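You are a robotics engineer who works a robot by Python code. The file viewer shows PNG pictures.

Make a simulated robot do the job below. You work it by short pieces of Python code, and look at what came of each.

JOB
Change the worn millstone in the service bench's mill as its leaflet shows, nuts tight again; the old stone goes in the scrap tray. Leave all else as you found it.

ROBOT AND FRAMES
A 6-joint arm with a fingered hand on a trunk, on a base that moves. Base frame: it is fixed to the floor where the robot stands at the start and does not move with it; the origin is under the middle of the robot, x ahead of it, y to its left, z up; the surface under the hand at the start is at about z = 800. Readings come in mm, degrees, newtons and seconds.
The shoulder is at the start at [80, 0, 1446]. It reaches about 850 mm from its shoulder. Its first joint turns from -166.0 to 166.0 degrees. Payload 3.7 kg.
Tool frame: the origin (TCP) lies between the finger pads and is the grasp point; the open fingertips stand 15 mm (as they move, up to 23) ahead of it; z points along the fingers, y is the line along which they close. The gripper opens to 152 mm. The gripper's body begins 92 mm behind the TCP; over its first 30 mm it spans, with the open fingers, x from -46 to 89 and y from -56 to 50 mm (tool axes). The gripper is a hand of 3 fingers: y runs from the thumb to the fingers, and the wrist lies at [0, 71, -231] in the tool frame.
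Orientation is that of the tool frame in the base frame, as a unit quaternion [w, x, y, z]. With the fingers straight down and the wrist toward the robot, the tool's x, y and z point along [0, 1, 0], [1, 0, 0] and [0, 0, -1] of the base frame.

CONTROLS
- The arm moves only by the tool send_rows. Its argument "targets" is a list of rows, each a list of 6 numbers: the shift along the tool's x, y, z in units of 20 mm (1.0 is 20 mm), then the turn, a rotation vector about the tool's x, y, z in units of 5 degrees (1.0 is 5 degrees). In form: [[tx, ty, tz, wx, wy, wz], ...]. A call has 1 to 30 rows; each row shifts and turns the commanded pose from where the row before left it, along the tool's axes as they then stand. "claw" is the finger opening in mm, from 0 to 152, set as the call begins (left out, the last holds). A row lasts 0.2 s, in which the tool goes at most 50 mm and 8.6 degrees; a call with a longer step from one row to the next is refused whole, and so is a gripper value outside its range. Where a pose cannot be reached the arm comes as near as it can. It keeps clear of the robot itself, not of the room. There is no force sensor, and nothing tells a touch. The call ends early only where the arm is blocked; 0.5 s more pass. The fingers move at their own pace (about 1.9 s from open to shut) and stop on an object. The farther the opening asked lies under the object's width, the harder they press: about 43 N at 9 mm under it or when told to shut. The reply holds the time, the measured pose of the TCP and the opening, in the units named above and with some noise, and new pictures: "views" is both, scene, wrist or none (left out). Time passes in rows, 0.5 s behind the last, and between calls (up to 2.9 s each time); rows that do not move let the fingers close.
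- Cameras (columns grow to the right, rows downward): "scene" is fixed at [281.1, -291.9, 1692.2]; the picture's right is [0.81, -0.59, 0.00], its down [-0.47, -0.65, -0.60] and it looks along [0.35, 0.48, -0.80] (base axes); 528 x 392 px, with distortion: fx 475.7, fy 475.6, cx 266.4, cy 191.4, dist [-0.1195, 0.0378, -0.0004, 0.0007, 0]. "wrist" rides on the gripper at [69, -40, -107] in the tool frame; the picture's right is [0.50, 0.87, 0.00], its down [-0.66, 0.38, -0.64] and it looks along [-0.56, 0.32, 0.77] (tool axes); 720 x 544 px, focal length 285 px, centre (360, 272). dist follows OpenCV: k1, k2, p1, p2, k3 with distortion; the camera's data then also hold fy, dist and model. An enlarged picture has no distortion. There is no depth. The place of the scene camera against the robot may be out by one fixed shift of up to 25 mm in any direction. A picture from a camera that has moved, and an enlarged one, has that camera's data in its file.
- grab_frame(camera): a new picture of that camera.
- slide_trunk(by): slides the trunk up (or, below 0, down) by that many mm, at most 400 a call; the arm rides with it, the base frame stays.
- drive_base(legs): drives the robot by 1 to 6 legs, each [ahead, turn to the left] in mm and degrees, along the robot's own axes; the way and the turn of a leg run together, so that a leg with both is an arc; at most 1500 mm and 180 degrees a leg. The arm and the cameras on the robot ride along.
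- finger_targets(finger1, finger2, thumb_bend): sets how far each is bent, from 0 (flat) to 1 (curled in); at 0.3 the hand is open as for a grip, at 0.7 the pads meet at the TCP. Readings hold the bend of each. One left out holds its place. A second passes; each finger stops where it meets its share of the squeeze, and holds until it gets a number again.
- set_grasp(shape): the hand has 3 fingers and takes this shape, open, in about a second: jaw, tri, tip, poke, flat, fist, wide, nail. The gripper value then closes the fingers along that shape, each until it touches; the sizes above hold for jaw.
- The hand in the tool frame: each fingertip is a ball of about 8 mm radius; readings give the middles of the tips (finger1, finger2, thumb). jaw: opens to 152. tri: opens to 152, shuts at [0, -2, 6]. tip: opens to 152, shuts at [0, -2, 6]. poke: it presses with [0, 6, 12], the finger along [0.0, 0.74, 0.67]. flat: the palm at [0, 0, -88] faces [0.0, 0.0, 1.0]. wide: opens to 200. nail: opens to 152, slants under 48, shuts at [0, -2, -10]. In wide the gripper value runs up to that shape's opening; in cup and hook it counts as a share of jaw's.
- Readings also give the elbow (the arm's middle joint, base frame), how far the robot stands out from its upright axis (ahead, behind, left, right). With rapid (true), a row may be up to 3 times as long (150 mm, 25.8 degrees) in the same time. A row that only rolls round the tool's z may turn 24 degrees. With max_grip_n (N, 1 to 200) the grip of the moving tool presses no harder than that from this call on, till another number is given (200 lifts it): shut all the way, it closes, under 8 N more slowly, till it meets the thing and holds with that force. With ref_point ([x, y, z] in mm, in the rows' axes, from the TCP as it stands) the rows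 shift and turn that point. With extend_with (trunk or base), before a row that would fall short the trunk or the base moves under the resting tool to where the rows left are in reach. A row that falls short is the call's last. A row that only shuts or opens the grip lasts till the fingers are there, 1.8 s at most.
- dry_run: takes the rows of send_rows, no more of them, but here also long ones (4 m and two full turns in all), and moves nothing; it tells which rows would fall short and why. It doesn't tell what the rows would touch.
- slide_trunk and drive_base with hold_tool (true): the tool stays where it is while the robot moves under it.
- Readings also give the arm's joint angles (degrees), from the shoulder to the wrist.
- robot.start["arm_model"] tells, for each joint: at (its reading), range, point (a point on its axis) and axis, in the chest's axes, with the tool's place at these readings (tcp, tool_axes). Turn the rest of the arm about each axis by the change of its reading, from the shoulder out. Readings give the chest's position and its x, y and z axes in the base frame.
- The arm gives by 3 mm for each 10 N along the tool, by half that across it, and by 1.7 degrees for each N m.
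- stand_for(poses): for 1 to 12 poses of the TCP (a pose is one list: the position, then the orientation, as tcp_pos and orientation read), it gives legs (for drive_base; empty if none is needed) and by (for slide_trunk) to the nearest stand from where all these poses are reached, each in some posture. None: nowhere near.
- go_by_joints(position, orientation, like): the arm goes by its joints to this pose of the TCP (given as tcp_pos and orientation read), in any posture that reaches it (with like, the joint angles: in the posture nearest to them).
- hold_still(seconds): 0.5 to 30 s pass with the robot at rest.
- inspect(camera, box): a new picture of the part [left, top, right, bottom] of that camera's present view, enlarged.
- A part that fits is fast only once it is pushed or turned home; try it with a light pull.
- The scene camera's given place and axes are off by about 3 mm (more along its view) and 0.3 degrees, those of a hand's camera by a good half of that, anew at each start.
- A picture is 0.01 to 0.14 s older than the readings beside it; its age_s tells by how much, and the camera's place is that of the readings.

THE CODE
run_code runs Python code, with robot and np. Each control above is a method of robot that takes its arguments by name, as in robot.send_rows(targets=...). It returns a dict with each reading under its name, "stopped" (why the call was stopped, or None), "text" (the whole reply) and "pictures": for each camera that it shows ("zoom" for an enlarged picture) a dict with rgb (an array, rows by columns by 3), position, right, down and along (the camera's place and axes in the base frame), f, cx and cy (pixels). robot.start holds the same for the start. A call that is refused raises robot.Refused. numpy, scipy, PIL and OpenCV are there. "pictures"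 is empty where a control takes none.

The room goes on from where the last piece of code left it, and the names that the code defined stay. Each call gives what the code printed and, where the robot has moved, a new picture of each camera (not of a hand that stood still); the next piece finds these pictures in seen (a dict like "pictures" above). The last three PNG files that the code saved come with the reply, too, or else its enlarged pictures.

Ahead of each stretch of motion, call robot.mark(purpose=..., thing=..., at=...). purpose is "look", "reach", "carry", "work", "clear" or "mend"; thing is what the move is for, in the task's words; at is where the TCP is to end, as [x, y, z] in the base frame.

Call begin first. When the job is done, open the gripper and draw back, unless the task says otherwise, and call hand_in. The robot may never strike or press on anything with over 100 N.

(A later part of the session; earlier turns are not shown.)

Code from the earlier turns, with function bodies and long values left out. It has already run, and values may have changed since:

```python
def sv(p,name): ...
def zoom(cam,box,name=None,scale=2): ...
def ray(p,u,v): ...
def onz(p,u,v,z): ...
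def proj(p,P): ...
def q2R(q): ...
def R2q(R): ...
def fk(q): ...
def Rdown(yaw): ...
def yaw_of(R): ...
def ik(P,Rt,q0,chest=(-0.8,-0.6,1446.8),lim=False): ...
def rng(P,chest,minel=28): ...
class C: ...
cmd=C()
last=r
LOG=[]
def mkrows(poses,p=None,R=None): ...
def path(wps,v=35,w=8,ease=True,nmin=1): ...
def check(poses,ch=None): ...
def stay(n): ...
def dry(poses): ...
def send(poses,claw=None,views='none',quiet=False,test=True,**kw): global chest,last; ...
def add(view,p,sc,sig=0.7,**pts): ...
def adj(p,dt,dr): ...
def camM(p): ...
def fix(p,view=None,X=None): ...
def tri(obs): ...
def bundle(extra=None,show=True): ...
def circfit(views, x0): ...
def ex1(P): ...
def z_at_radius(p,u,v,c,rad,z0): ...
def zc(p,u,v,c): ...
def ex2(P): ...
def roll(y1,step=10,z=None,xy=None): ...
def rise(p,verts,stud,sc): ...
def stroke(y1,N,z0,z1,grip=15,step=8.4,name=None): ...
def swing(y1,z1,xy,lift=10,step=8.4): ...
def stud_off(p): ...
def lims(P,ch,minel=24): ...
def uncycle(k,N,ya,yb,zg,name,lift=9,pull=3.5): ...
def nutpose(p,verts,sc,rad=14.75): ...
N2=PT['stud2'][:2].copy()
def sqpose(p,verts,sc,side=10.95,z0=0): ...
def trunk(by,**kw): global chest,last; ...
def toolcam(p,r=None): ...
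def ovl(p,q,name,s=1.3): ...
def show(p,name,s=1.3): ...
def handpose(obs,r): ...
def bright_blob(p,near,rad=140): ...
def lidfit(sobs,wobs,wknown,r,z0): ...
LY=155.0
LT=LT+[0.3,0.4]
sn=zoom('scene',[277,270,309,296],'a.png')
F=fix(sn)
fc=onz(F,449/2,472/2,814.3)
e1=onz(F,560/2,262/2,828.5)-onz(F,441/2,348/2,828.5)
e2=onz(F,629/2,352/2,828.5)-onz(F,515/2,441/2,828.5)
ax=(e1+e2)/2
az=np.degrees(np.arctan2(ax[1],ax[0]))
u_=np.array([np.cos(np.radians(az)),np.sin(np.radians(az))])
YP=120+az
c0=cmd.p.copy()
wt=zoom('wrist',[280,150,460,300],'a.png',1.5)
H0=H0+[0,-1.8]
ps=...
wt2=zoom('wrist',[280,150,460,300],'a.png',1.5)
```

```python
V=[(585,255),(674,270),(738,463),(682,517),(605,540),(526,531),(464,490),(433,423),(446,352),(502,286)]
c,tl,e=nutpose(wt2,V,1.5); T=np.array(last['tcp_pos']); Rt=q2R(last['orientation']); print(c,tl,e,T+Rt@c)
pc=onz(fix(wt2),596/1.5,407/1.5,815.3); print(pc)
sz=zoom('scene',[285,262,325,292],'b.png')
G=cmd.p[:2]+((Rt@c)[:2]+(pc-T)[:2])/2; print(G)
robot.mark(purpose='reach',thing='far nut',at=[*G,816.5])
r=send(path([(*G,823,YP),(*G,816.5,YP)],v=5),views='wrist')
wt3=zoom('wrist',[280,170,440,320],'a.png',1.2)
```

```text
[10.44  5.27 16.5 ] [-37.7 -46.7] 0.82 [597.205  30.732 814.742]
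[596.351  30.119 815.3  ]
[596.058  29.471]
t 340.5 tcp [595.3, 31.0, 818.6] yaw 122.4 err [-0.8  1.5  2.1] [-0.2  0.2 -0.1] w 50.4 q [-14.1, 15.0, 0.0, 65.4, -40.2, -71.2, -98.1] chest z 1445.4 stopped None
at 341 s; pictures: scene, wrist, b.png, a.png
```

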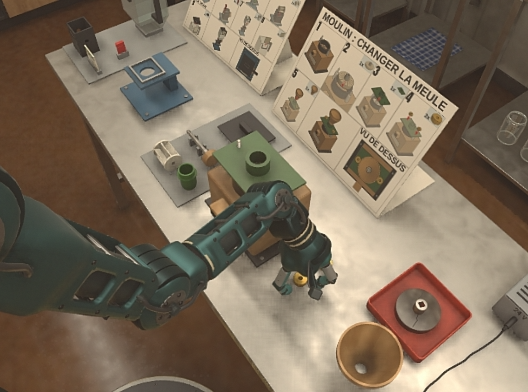

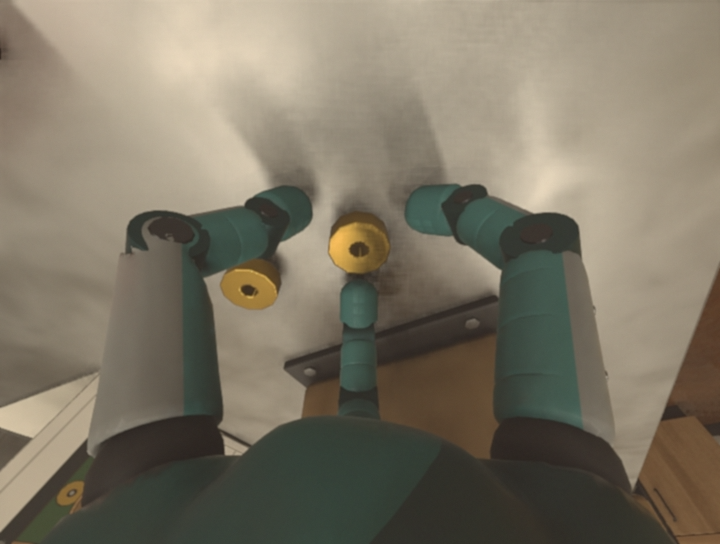

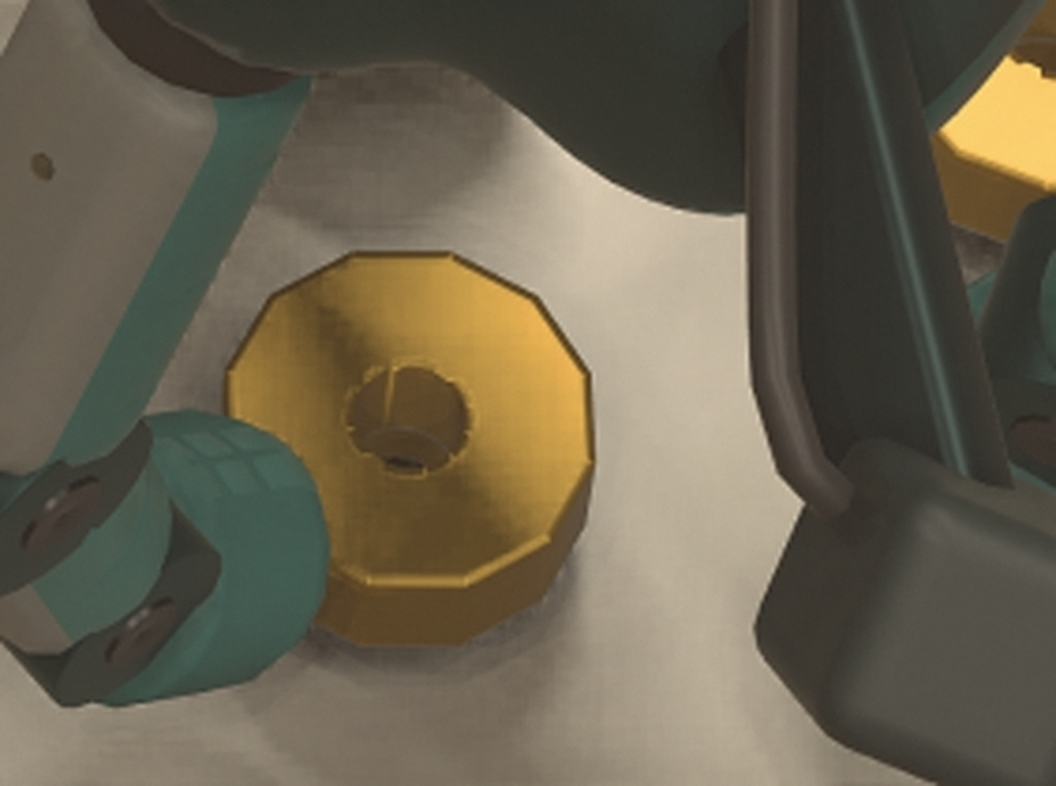

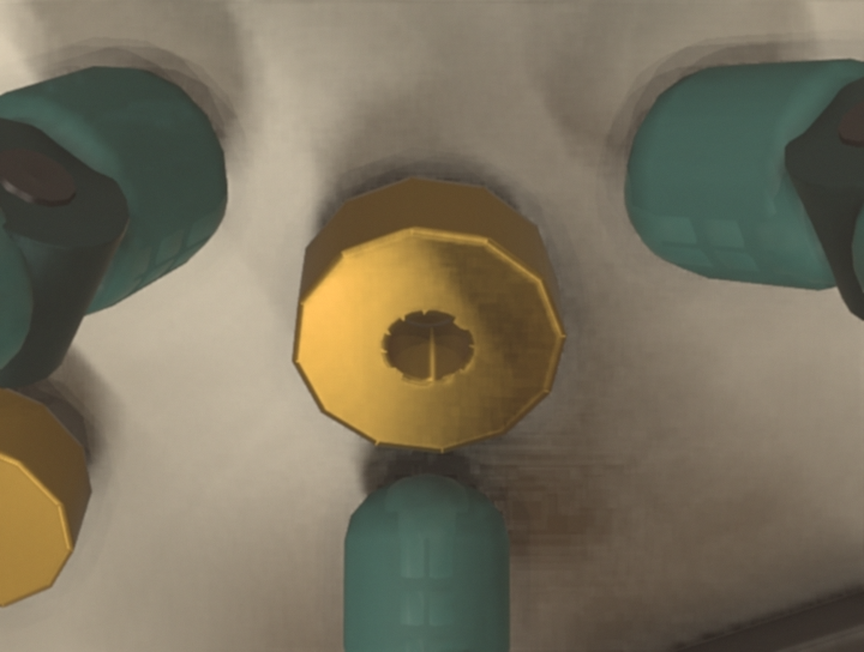

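```python
r=send(path([(*(G+[0,-0.5]),815.3,YP+20)],w=8),quiet=True)
r=send(stay(1),claw=15,max_grip_n=15); print(r['fingertips']); G=cmd.p[:2].copy()
wg=zoom('wrist',[297,195,417,285],'a.png',1.2)
ps=[(np.array([*G,z]),cmd.R.copy()) for z in (821,835)]
c0=cmd.p.copy(); cmd.p=ps[-1][0]
ps+=path([(599,36,950,152),(608,100,1030,166),(620,235,1036,190),(*N2,1026,197),(*N2,1016,197)],v=36); cmd.p=c0
print([o[2][5] for o in check(ps)])
robot.mark(purpose='carry',thing='far nut',at=[*N2,1016])
r=send(ps,views='both'); RH=r
wh=zoom('wrist',[297,185,417,275],'b.png',1.5); shv=zoom('scene',[218,116,262,158],'c.png')
```

```text
t 342.7 tcp [596.0, 30.3, 816.0] yaw 142.2 err [-0.1  1.3  0.7] [-0.3  0.3 -0.3] w 26.7 q [-12.1, 10.9, 0.0, 71.1, -35.0, -59.1, -118.1] chest z 1445.4 stopped None
[[16.8, 9.6, 4.4], [-18.5, 10.4, 4.5], [0.1, -19.1, 5.2]]
[np.float64(-119.0), np.float64(-121.0), np.float64(-125.0), np.float64(-132.0), np.float64(-139.0), np.float64(-145.0), np.float64(-149.0), np.float64(-152.0), np.float64(-155.0), np.float64(-157.0), np.float64(-159.0), np.float64(-160.0), np.float64(-162.0), np.float64(-163.0), np.float64(-163.0)]
t 346.2 tcp [624.3, 283.1, 1017.0] yaw -163.3 err [1.1 1.2 1. ] [-0.2  0.1 -0.3] w 27.0 q [-36.2, 29.1, 0.0, 86.8, -12.7, -77.9, -162.4] chest z 1446.0 stopped None
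at 346 s; pictures: scene, wrist, a.png, b.png, c.png
```

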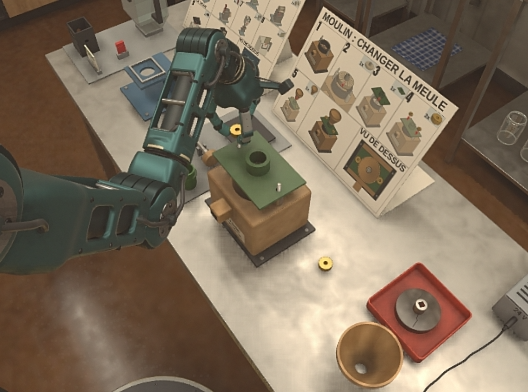

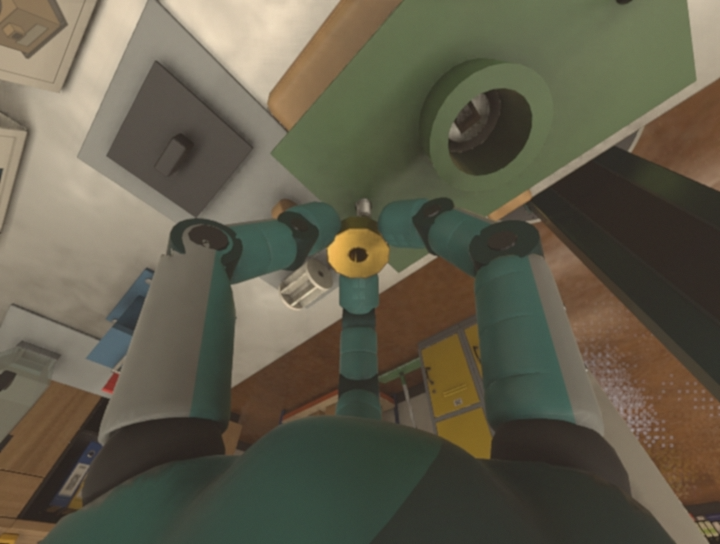

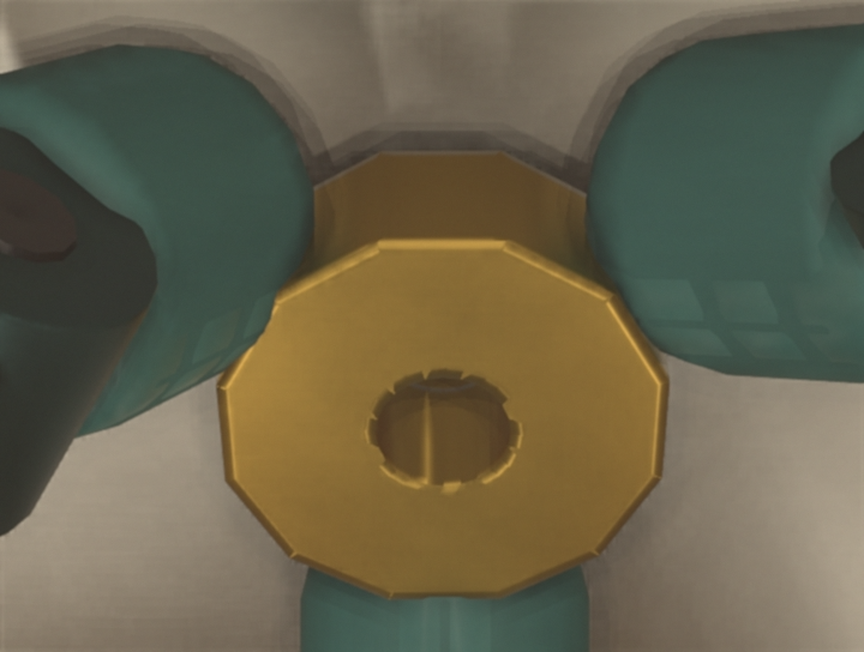

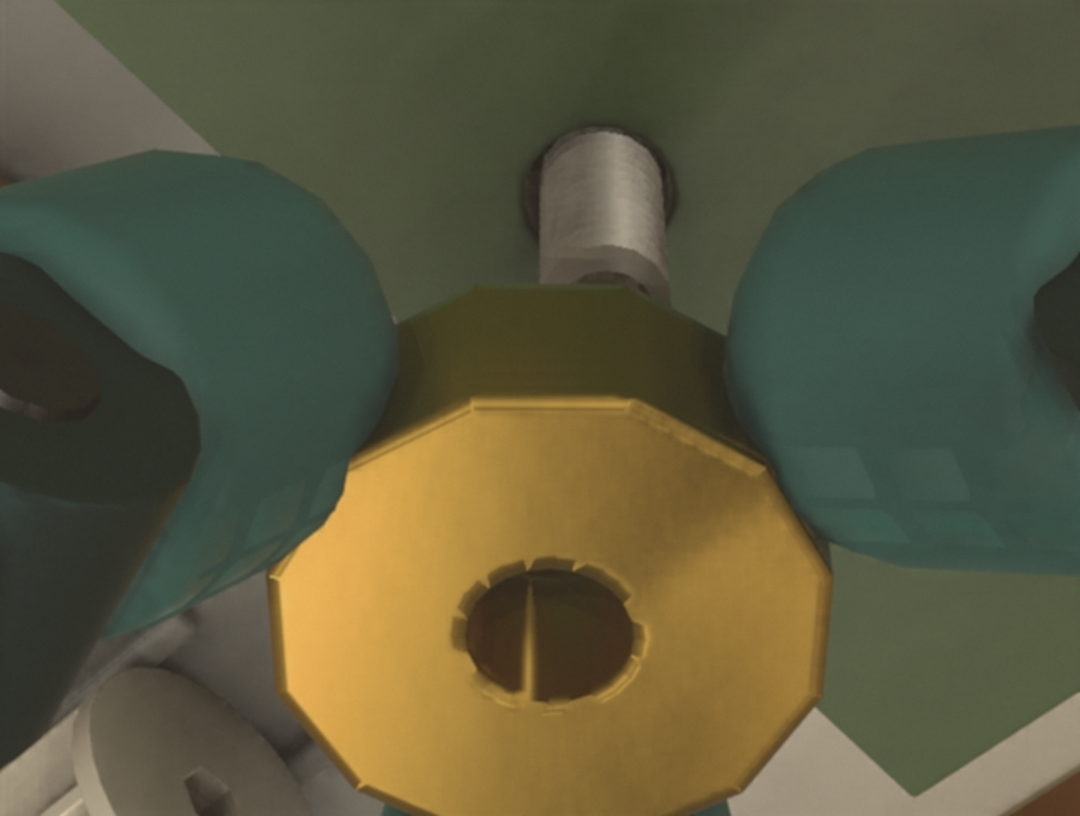

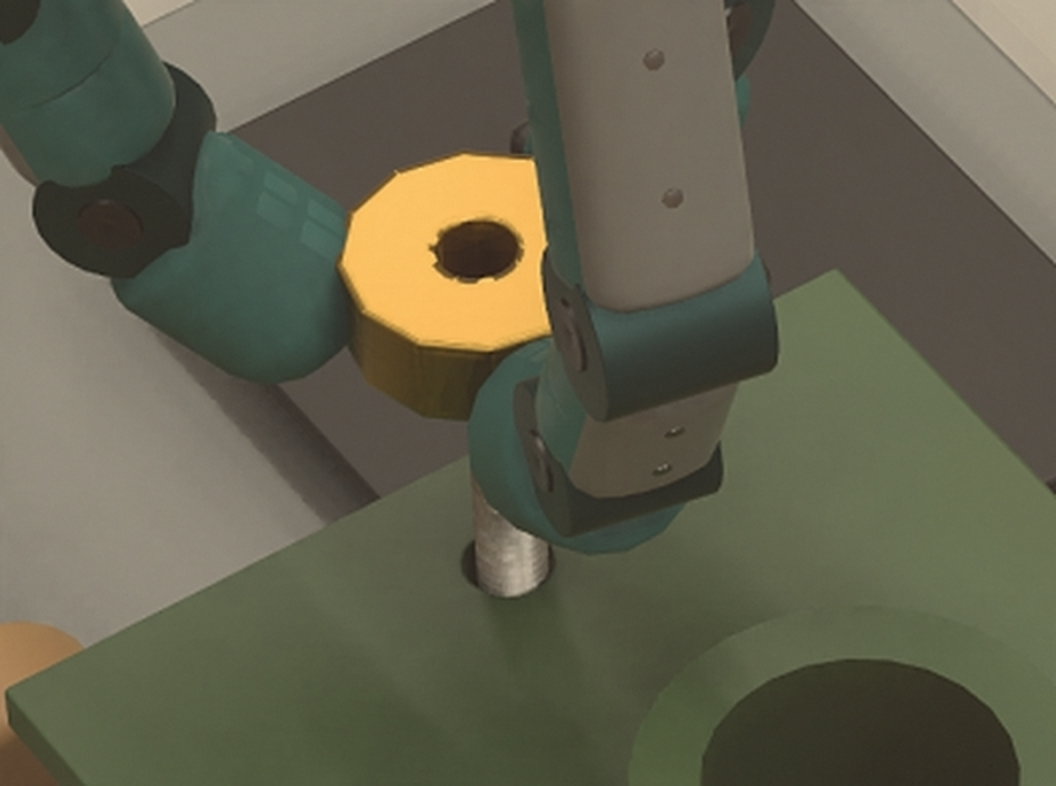

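```python
def align(views,N):
    """views: [(pic,nut_uv,stud_uv,scale)] -> nut minus stud in xy, from azimuth differences only"""
    A=[];b=[]
    for p,a,s,sc in views:
        f=fix(p); o,da=ray(f,a[0]/sc,a[1]/sc); _,ds=ray(f,s[0]/sc,s[1]/sc)
        hs=ds[:2]/np.linalg.norm(ds[:2]); ha=da[:2]/np.linalg.norm(da[:2]); n=np.array([-hs[1],hs[0]])
        A.append(n); b.append((ha@n)*np.linalg.norm(N-o[:2]))
    print('lateral',np.round(b,2),np.round(A,2).tolist()); return np.linalg.solve(A,b)
d=align([(wh,(550,635),(603,235),1.5),(shv,(477,250),(512,560),2)],N2); print(d)
print('nut top z',zc(fix(shv),477/2,250/2,N2+d))
print(nutpose(wg,[(379,240),(505,240),(612,295),(668,380),(661,477),(600,555),(500,597),(390,597),(289,557),(225,480),(218,384),(273,299)],1.2))
```

```text
lateral [-3.32  1.65] [[-0.65, -0.76], [-0.85, 0.52]]
[0.496 3.96 ]
nut top z (array([ 624. ,  285.8, 1016.3]), np.float64(0.3))
(array([-0.74, -0.36, -1.04]), array([0.5, 0.1]), np.float64(0.17))
at 346 s; pictures: none, as the robot has not moved
```

```python
NT=N2-d
robot.mark(purpose='carry',thing='far nut',at=[*NT,1006.5])
r=send([(np.array([*(N2-d*k),z]),Rdown(197)) for k,z in ((.6,1013.5),(1,1010),(1,1007.8),(1,1006.5))],views='wrist')
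wh2=zoom('wrist',[297,185,417,275],'b.png',1.5); shv2=zoom('scene',[218,116,262,158],'c.png')
```

```text
t 347.5 tcp [621.5, 279.7, 1006.7] yaw -163.3 err [-1.2  1.7  0.2] [-0.2 -0.  -0.3] w 27.0 q [-35.8, 27.8, 0.0, 86.5, -12.6, -76.3, -162.3] chest z 1446.3 stopped None
at 347 s; pictures: scene, wrist, b.png, c.png
```

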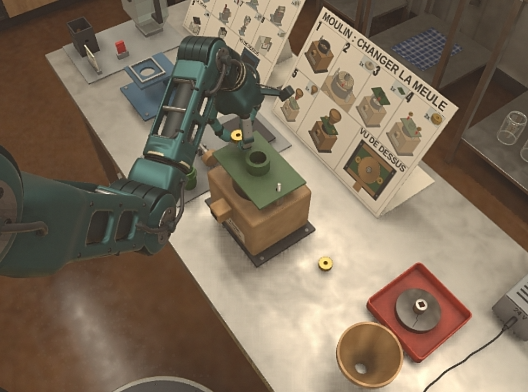

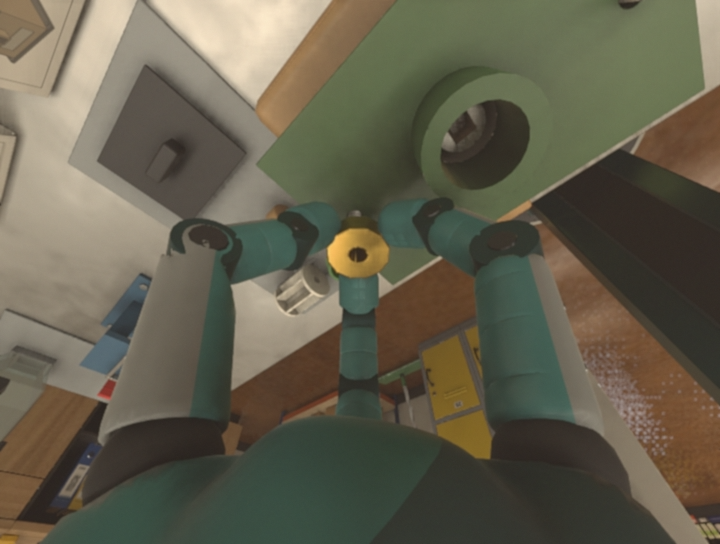

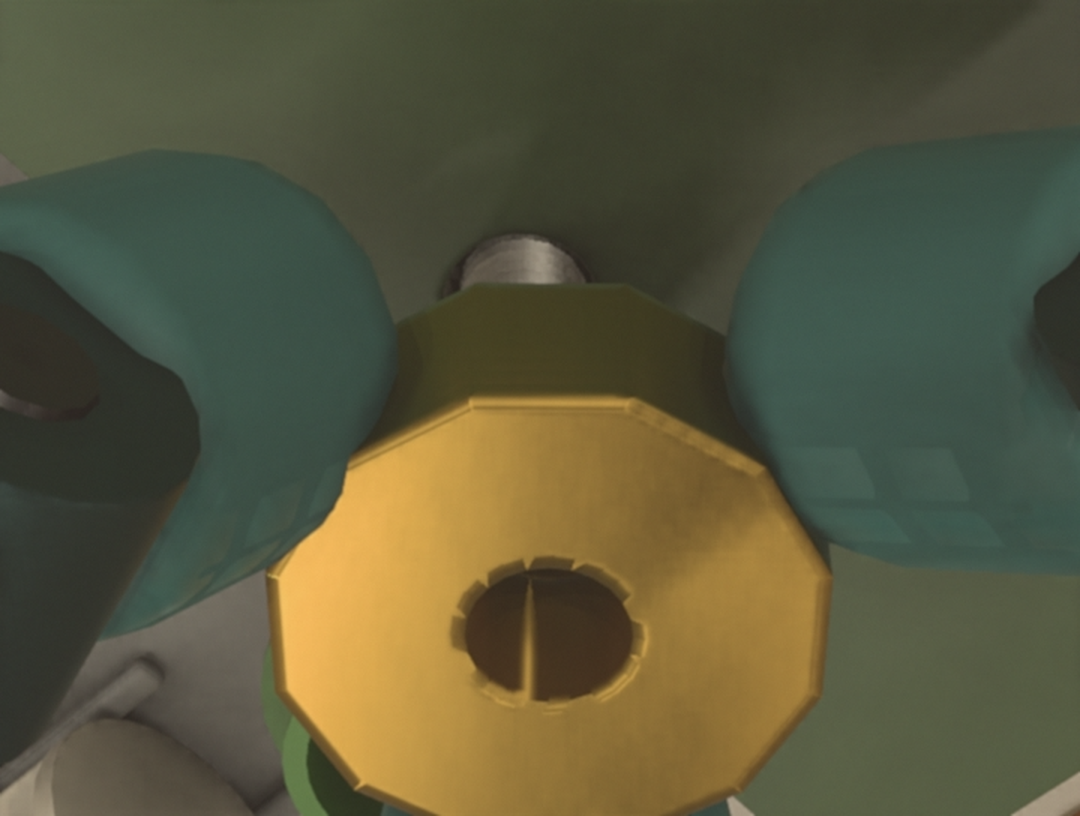

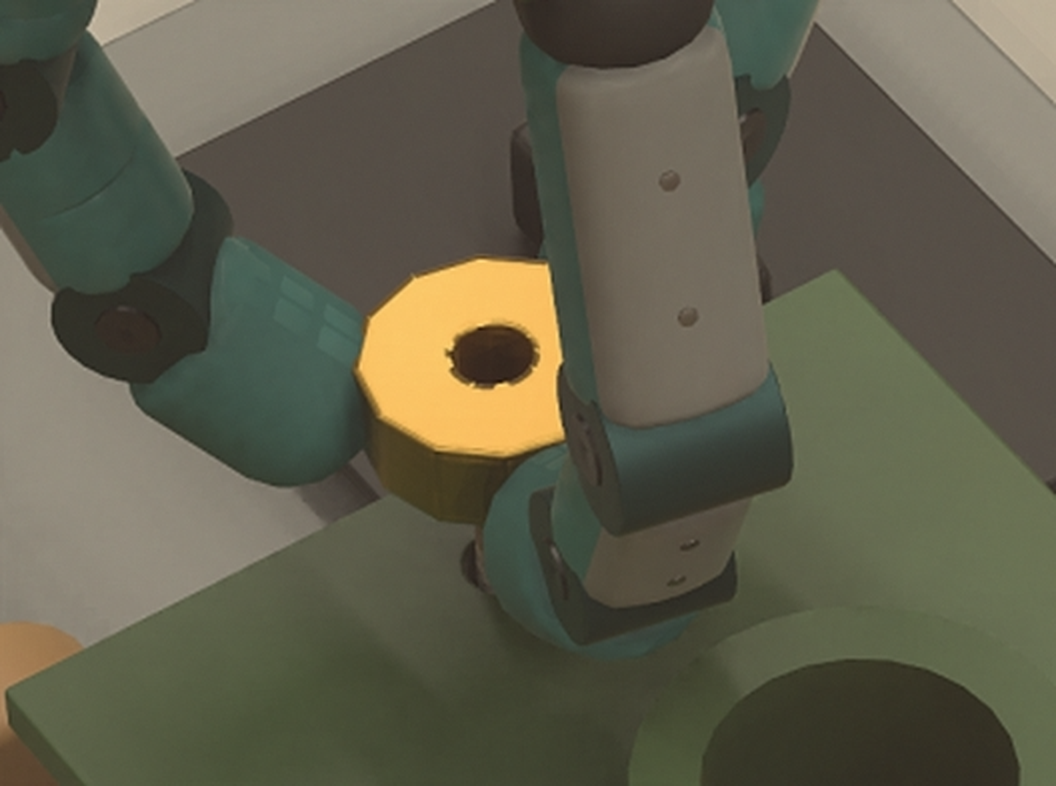

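```python
d=align([(wh2,(549,635),(523,295),1.5),(shv2,(494,355),(512,560),2)],N2); print(d)
print('nut top z',zc(fix(shv2),494/2,355/2,N2+d))
```

```text
lateral [1.73 0.56] [[-0.7, -0.71], [-0.85, 0.52]]
[-1.342 -1.108]
nut top z (array([ 622.1,  280.7, 1005.8]), np.float64(0.3))
at 347 s; pictures: none, as the robot has not moved
```

```python
NT=NT-0.85*d
r=send([(np.array([*NT,1006.]),Rdown(197))],views='wrist')
wh3=zoom('wrist',[297,185,417,275],'b.png',1.5); shv3=zoom('scene',[218,116,262,158],'c.png')
```

```text
t 348.2 tcp [624.0, 280.3, 1006.3] yaw -163.3 err [0.1 1.4 0.3] [-0.2 -0.  -0.3] w 26.7 q [-35.8, 28.1, 0.0, 85.9, -12.6, -76.0, -162.2] chest z 1446.3 stopped None
at 348 s; pictures: scene, wrist, b.png, c.png
```

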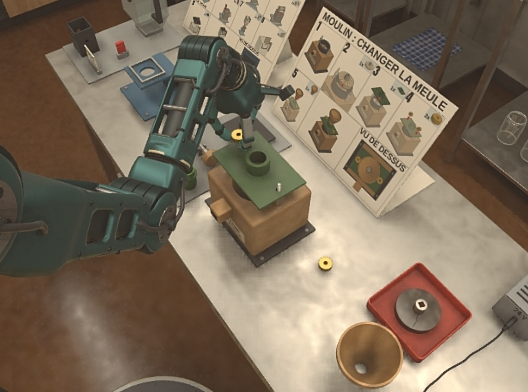

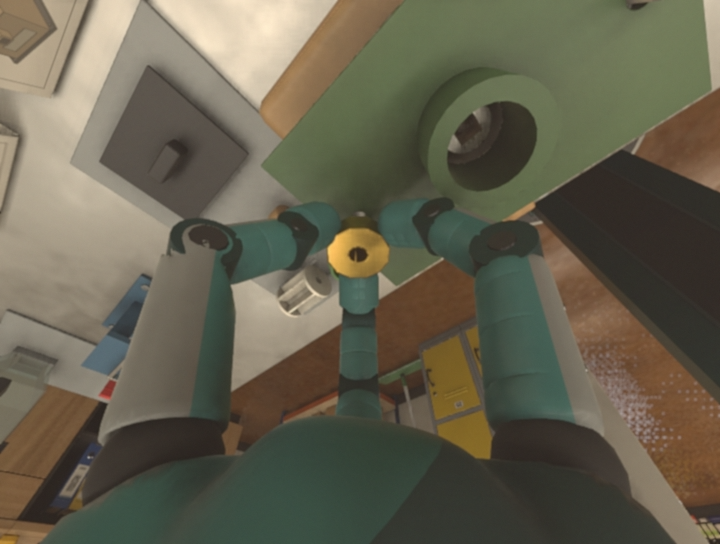

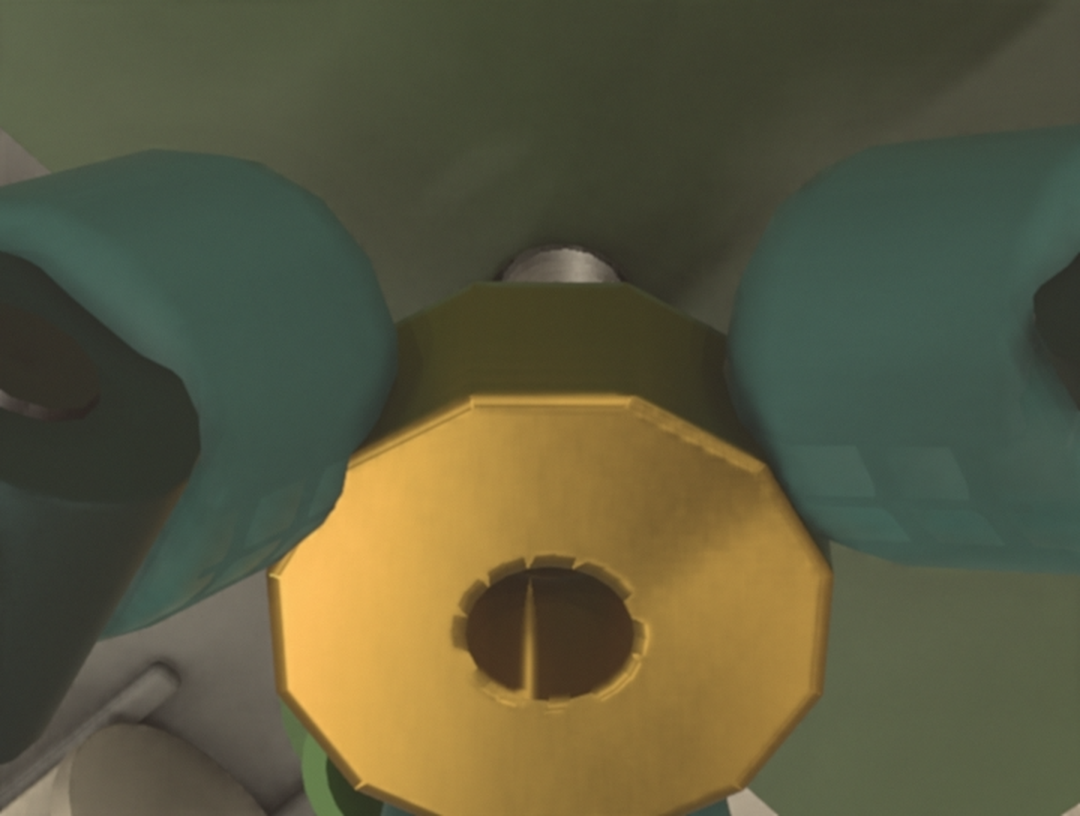

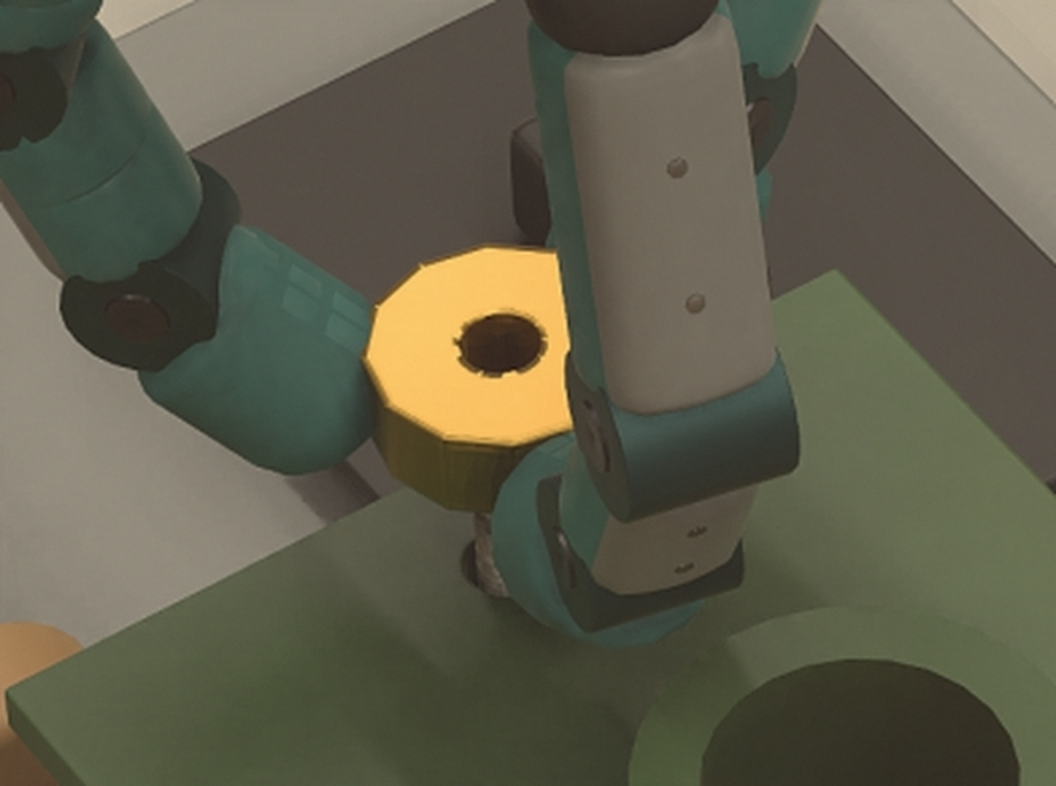

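```python
d=align([(wh3,(550,633),(561,305),1.5),(shv3,(502,344),(512,560),2)],N2); print(d)
NT=NT-0.45*d
robot.mark(purpose='carry',thing='far nut',at=[*NT,991])
r=send([(np.array([*NT,z]),Rdown(197)) for z in (1004.5,1003,1001.5,1000,998.5)])
wh4=zoom('wrist',[297,195,417,285],'a.png',1.2)
if LOG[-1][3][2]<2.2:
    r=send([(np.array([*NT,z]),Rdown(197)) for z in (996.5,994.5,992.5,991)],views='wrist')
wh5=zoom('wrist',[297,195,417,285],'b.png',1.2); shv5=zoom('scene',[218,116,262,158],'c.png'); print(stud_off(wh5))
```

```text
lateral [-0.61 -0.36] [[-0.68, -0.73], [-0.85, 0.52]]
[0.592 0.278]
t 349.7 tcp [624.2, 279.5, 999.3] yaw -163.3 err [0.6 0.7 0.8] [-0.2 -0.  -0.3] w 27.1 q [-35.7, 27.8, 0.0, 85.0, -12.6, -74.8, -162.0] chest z 1446.3 stopped None
t 351.0 tcp [625.0, 280.1, 992.5] yaw -163.3 err [1.4 1.3 1.5] [-0.2 -0.1 -0.3] w 27.1 q [-35.8, 27.6, 0.0, 83.9, -12.9, -73.5, -161.6] chest z 1445.2 stopped None
(array([369.7, 358.9]), array([  1.5, -22.8]), 2022)
at 351 s; pictures: scene, wrist, a.png, b.png, c.png
```

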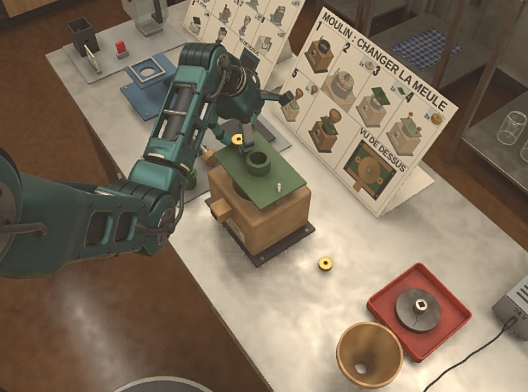

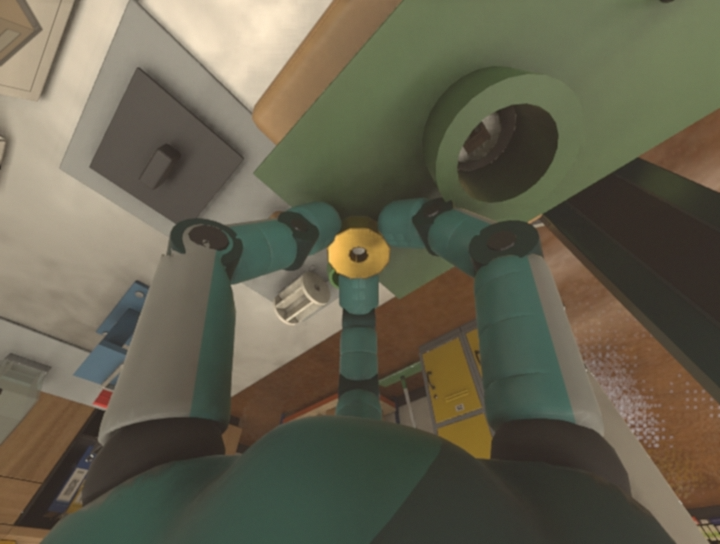

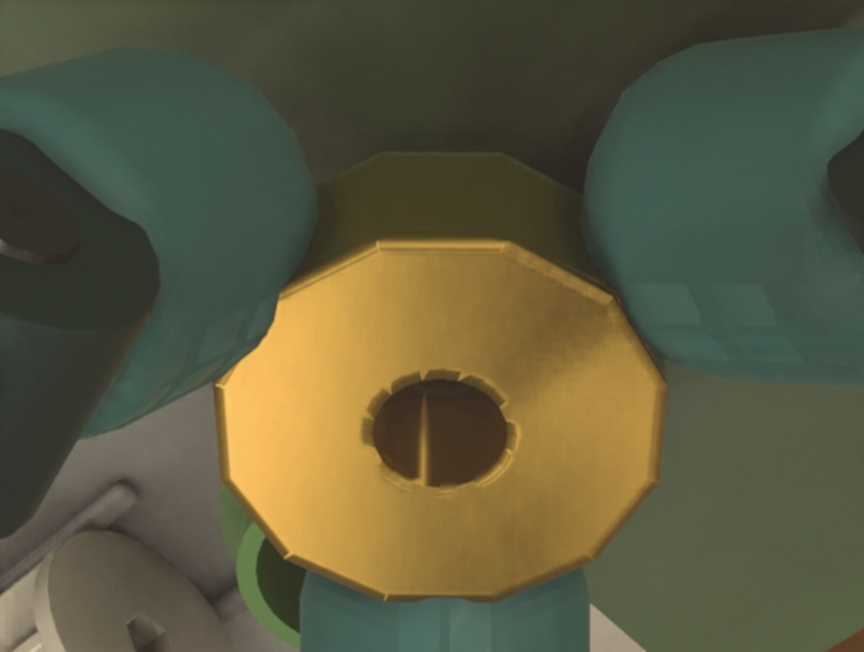

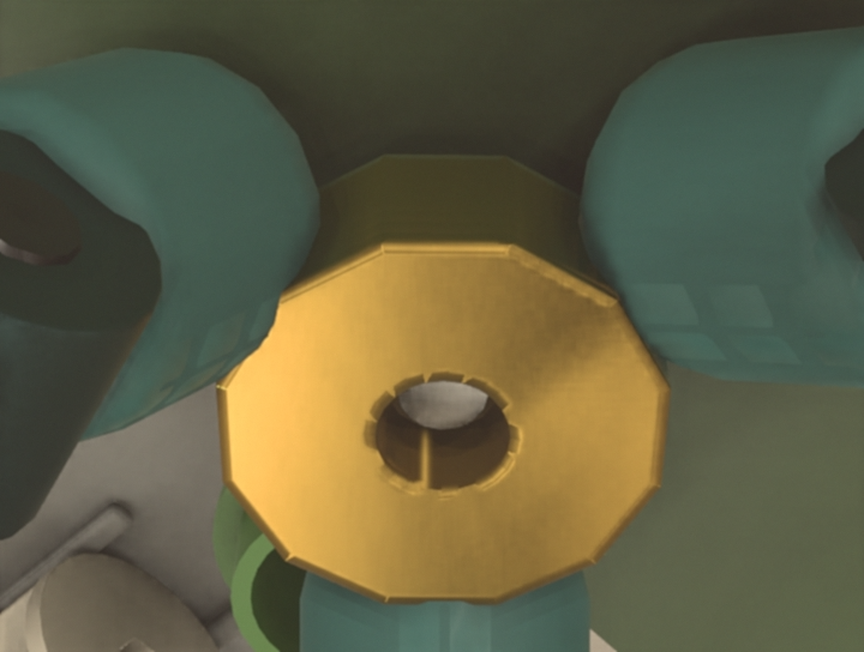

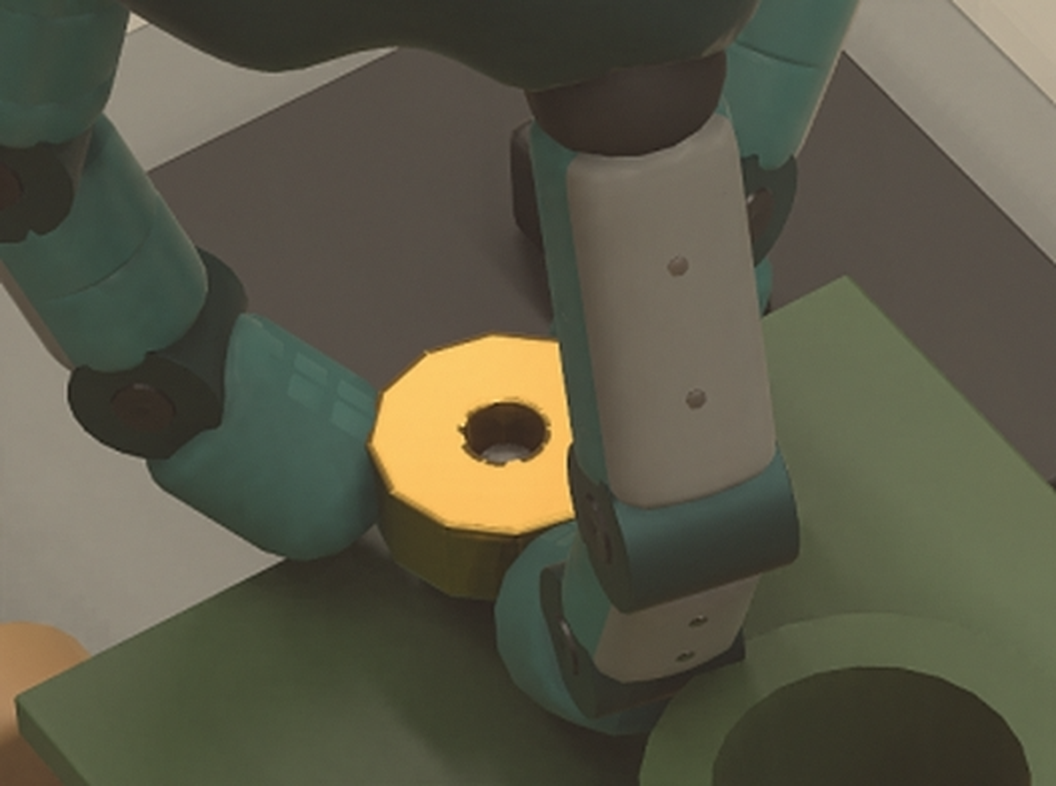

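```python
print(NT,N2); cmd.p=cmd.p+[*((N2-NT)*0.7),0.5]
robot.mark(purpose='work',thing='far nut (screw on)',at=[*N2,990])
r=send([(cmd.p+[0,0,-1.2],cmd.R.copy())],quiet=True)
r=send(roll(104,step=8.4,z=989.8,xy=N2),views='both'); print(r['fingertips']); TON={2:93}
p=zoom('wrist',[297,195,417,285],'a.png',1.2); print(stud_off(p)); zoom('scene',[218,116,262,158],'c.png')
```

```text
[623.618 278.799] [623.239 281.942]
t 354.6 tcp [621.6, 279.0, 991.8] yaw 103.9 err [-1.6 -2.9  2. ] [-0.1  0.2 -0.1] w 27.3 q [-40.4, 48.0, 0.0, 44.7, -37.6, -109.0, -71.1] chest z 1447.0 stopped None
[[16.8, 9.6, 4.4], [-18.5, 10.4, 4.5], [0.1, -19.1, 5.2]]
(array([371.1, 360.8]), array([ -0.6, -21.7]), 2356)
at 355 s; pictures: scene, wrist, a.png, c.png
```

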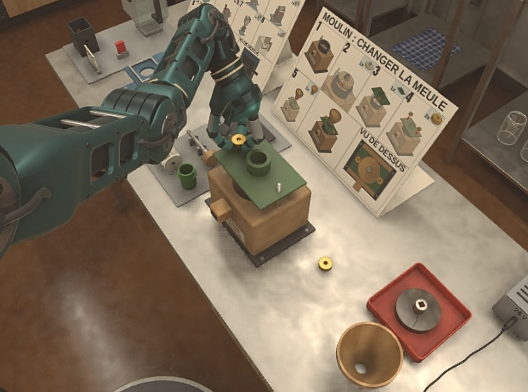

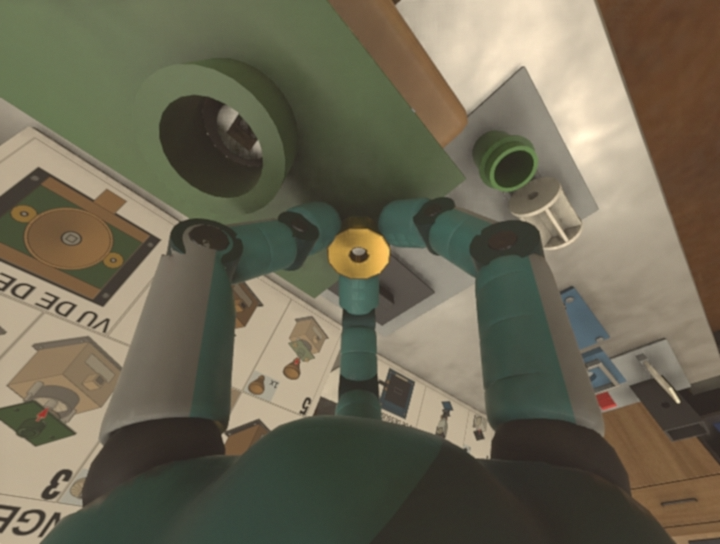

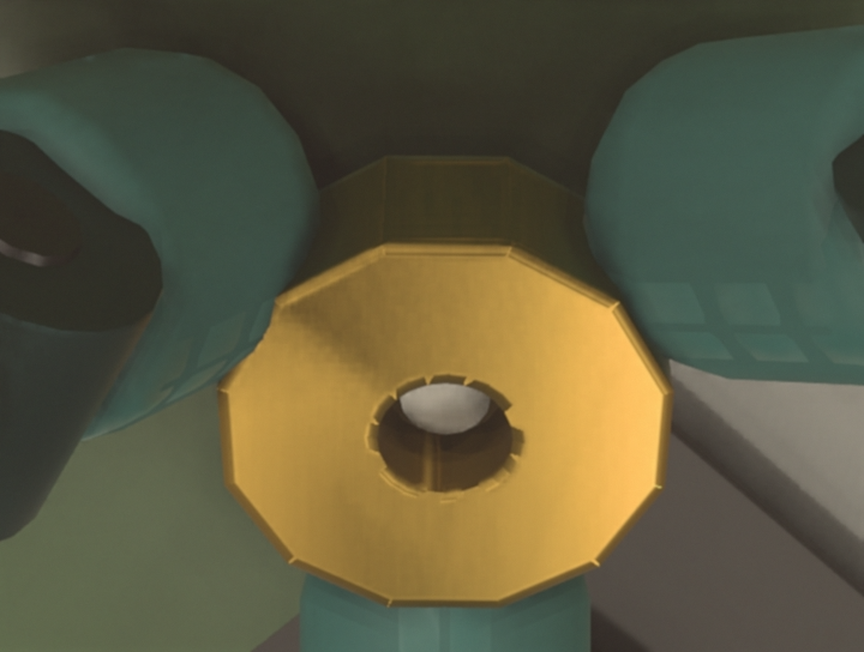

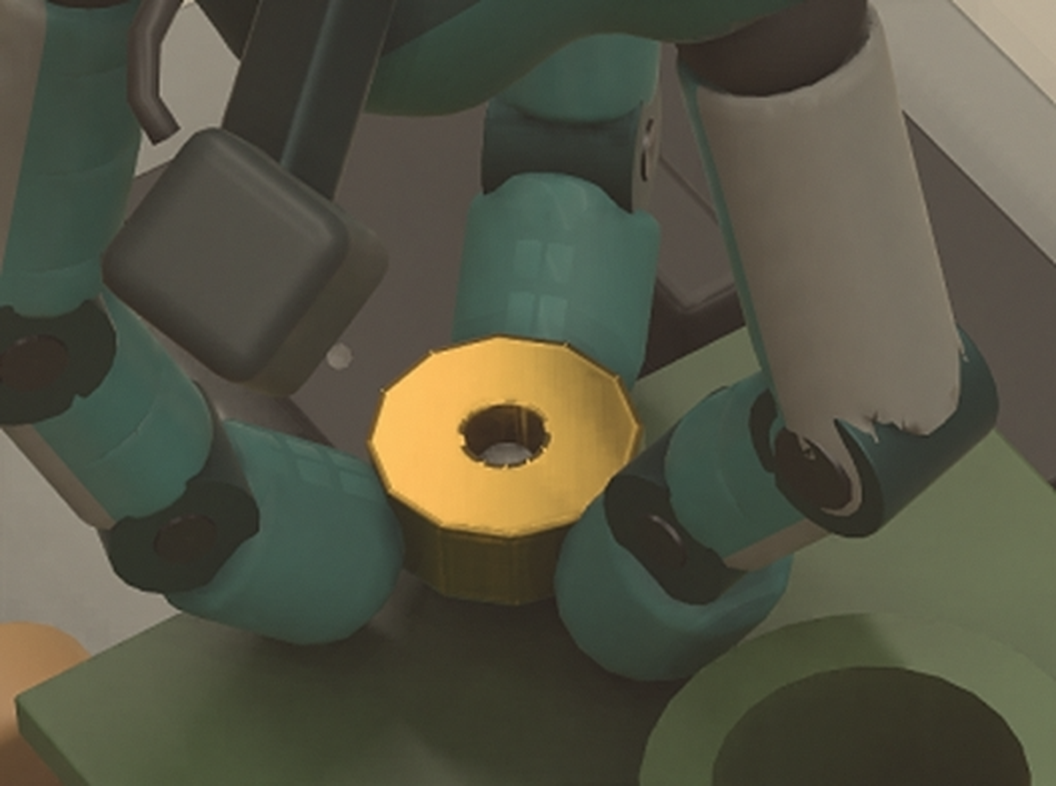

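```python
def oncycle(k,N,ya,yb,zg,name,lift=6,push=0.8,grip=15,step=8.4):
    r=send(stay(1)+swing(ya,zg,N,lift=lift),claw=38,quiet=True)
    e=LOG[-1][3].copy(); corr=np.where(np.abs(e)>1.2,0.5*e,0); cmd.p=cmd.p+corr
    r=send(stay(1)+roll(yb,step=step,z=zg-push,xy=N),claw=15,max_grip_n=grip,quiet=True); TON[k]+=ya-yb
    p=zoom('wrist',[297,195,417,285],name,1.2); so=stud_off(p)
    print('on',round(TON[k]),'free err',e.round(1),'end err',LOG[-1][3].round(1),LOG[-1][4].round(1),'z',r['tcp_pos'][2],'w',r['width'],so); return p,so
cmd.p=cmd.p+[-0.5,-1.2,0.5]
for i in range(3):
    p,so=oncycle(2,N2,196,103,994.3-TON[2]/360,'abc'[i%3]+'.png')
```

```text
on 186 free err [-0.4  2.3 -0.5] end err [ 0.2 -2.3 -0.4] [-0.1 -0.  -0.1] z 992.8 w 31.1 (array([376.6, 343. ]), array([ -3. , -21.5]), 2441)
on 279 free err [0.6 1.6 0.8] end err [ 0.2 -2.  -0.8] [-0.2  0.1 -0.3] z 992.2 w 31.2 (array([380.5, 353.4]), array([ -2.1, -20.5]), 2540)
on 372 free err [ 0.5  0.9 -0.2] end err [-0.1 -2.3 -2.6] [-0.4  0.3 -0. ] z 990.1 w 29.9 (array([378.3, 358.7]), array([ -1. , -19.1]), 2844)
at 377 s; pictures: scene, wrist, a.png, b.png, c.png
```

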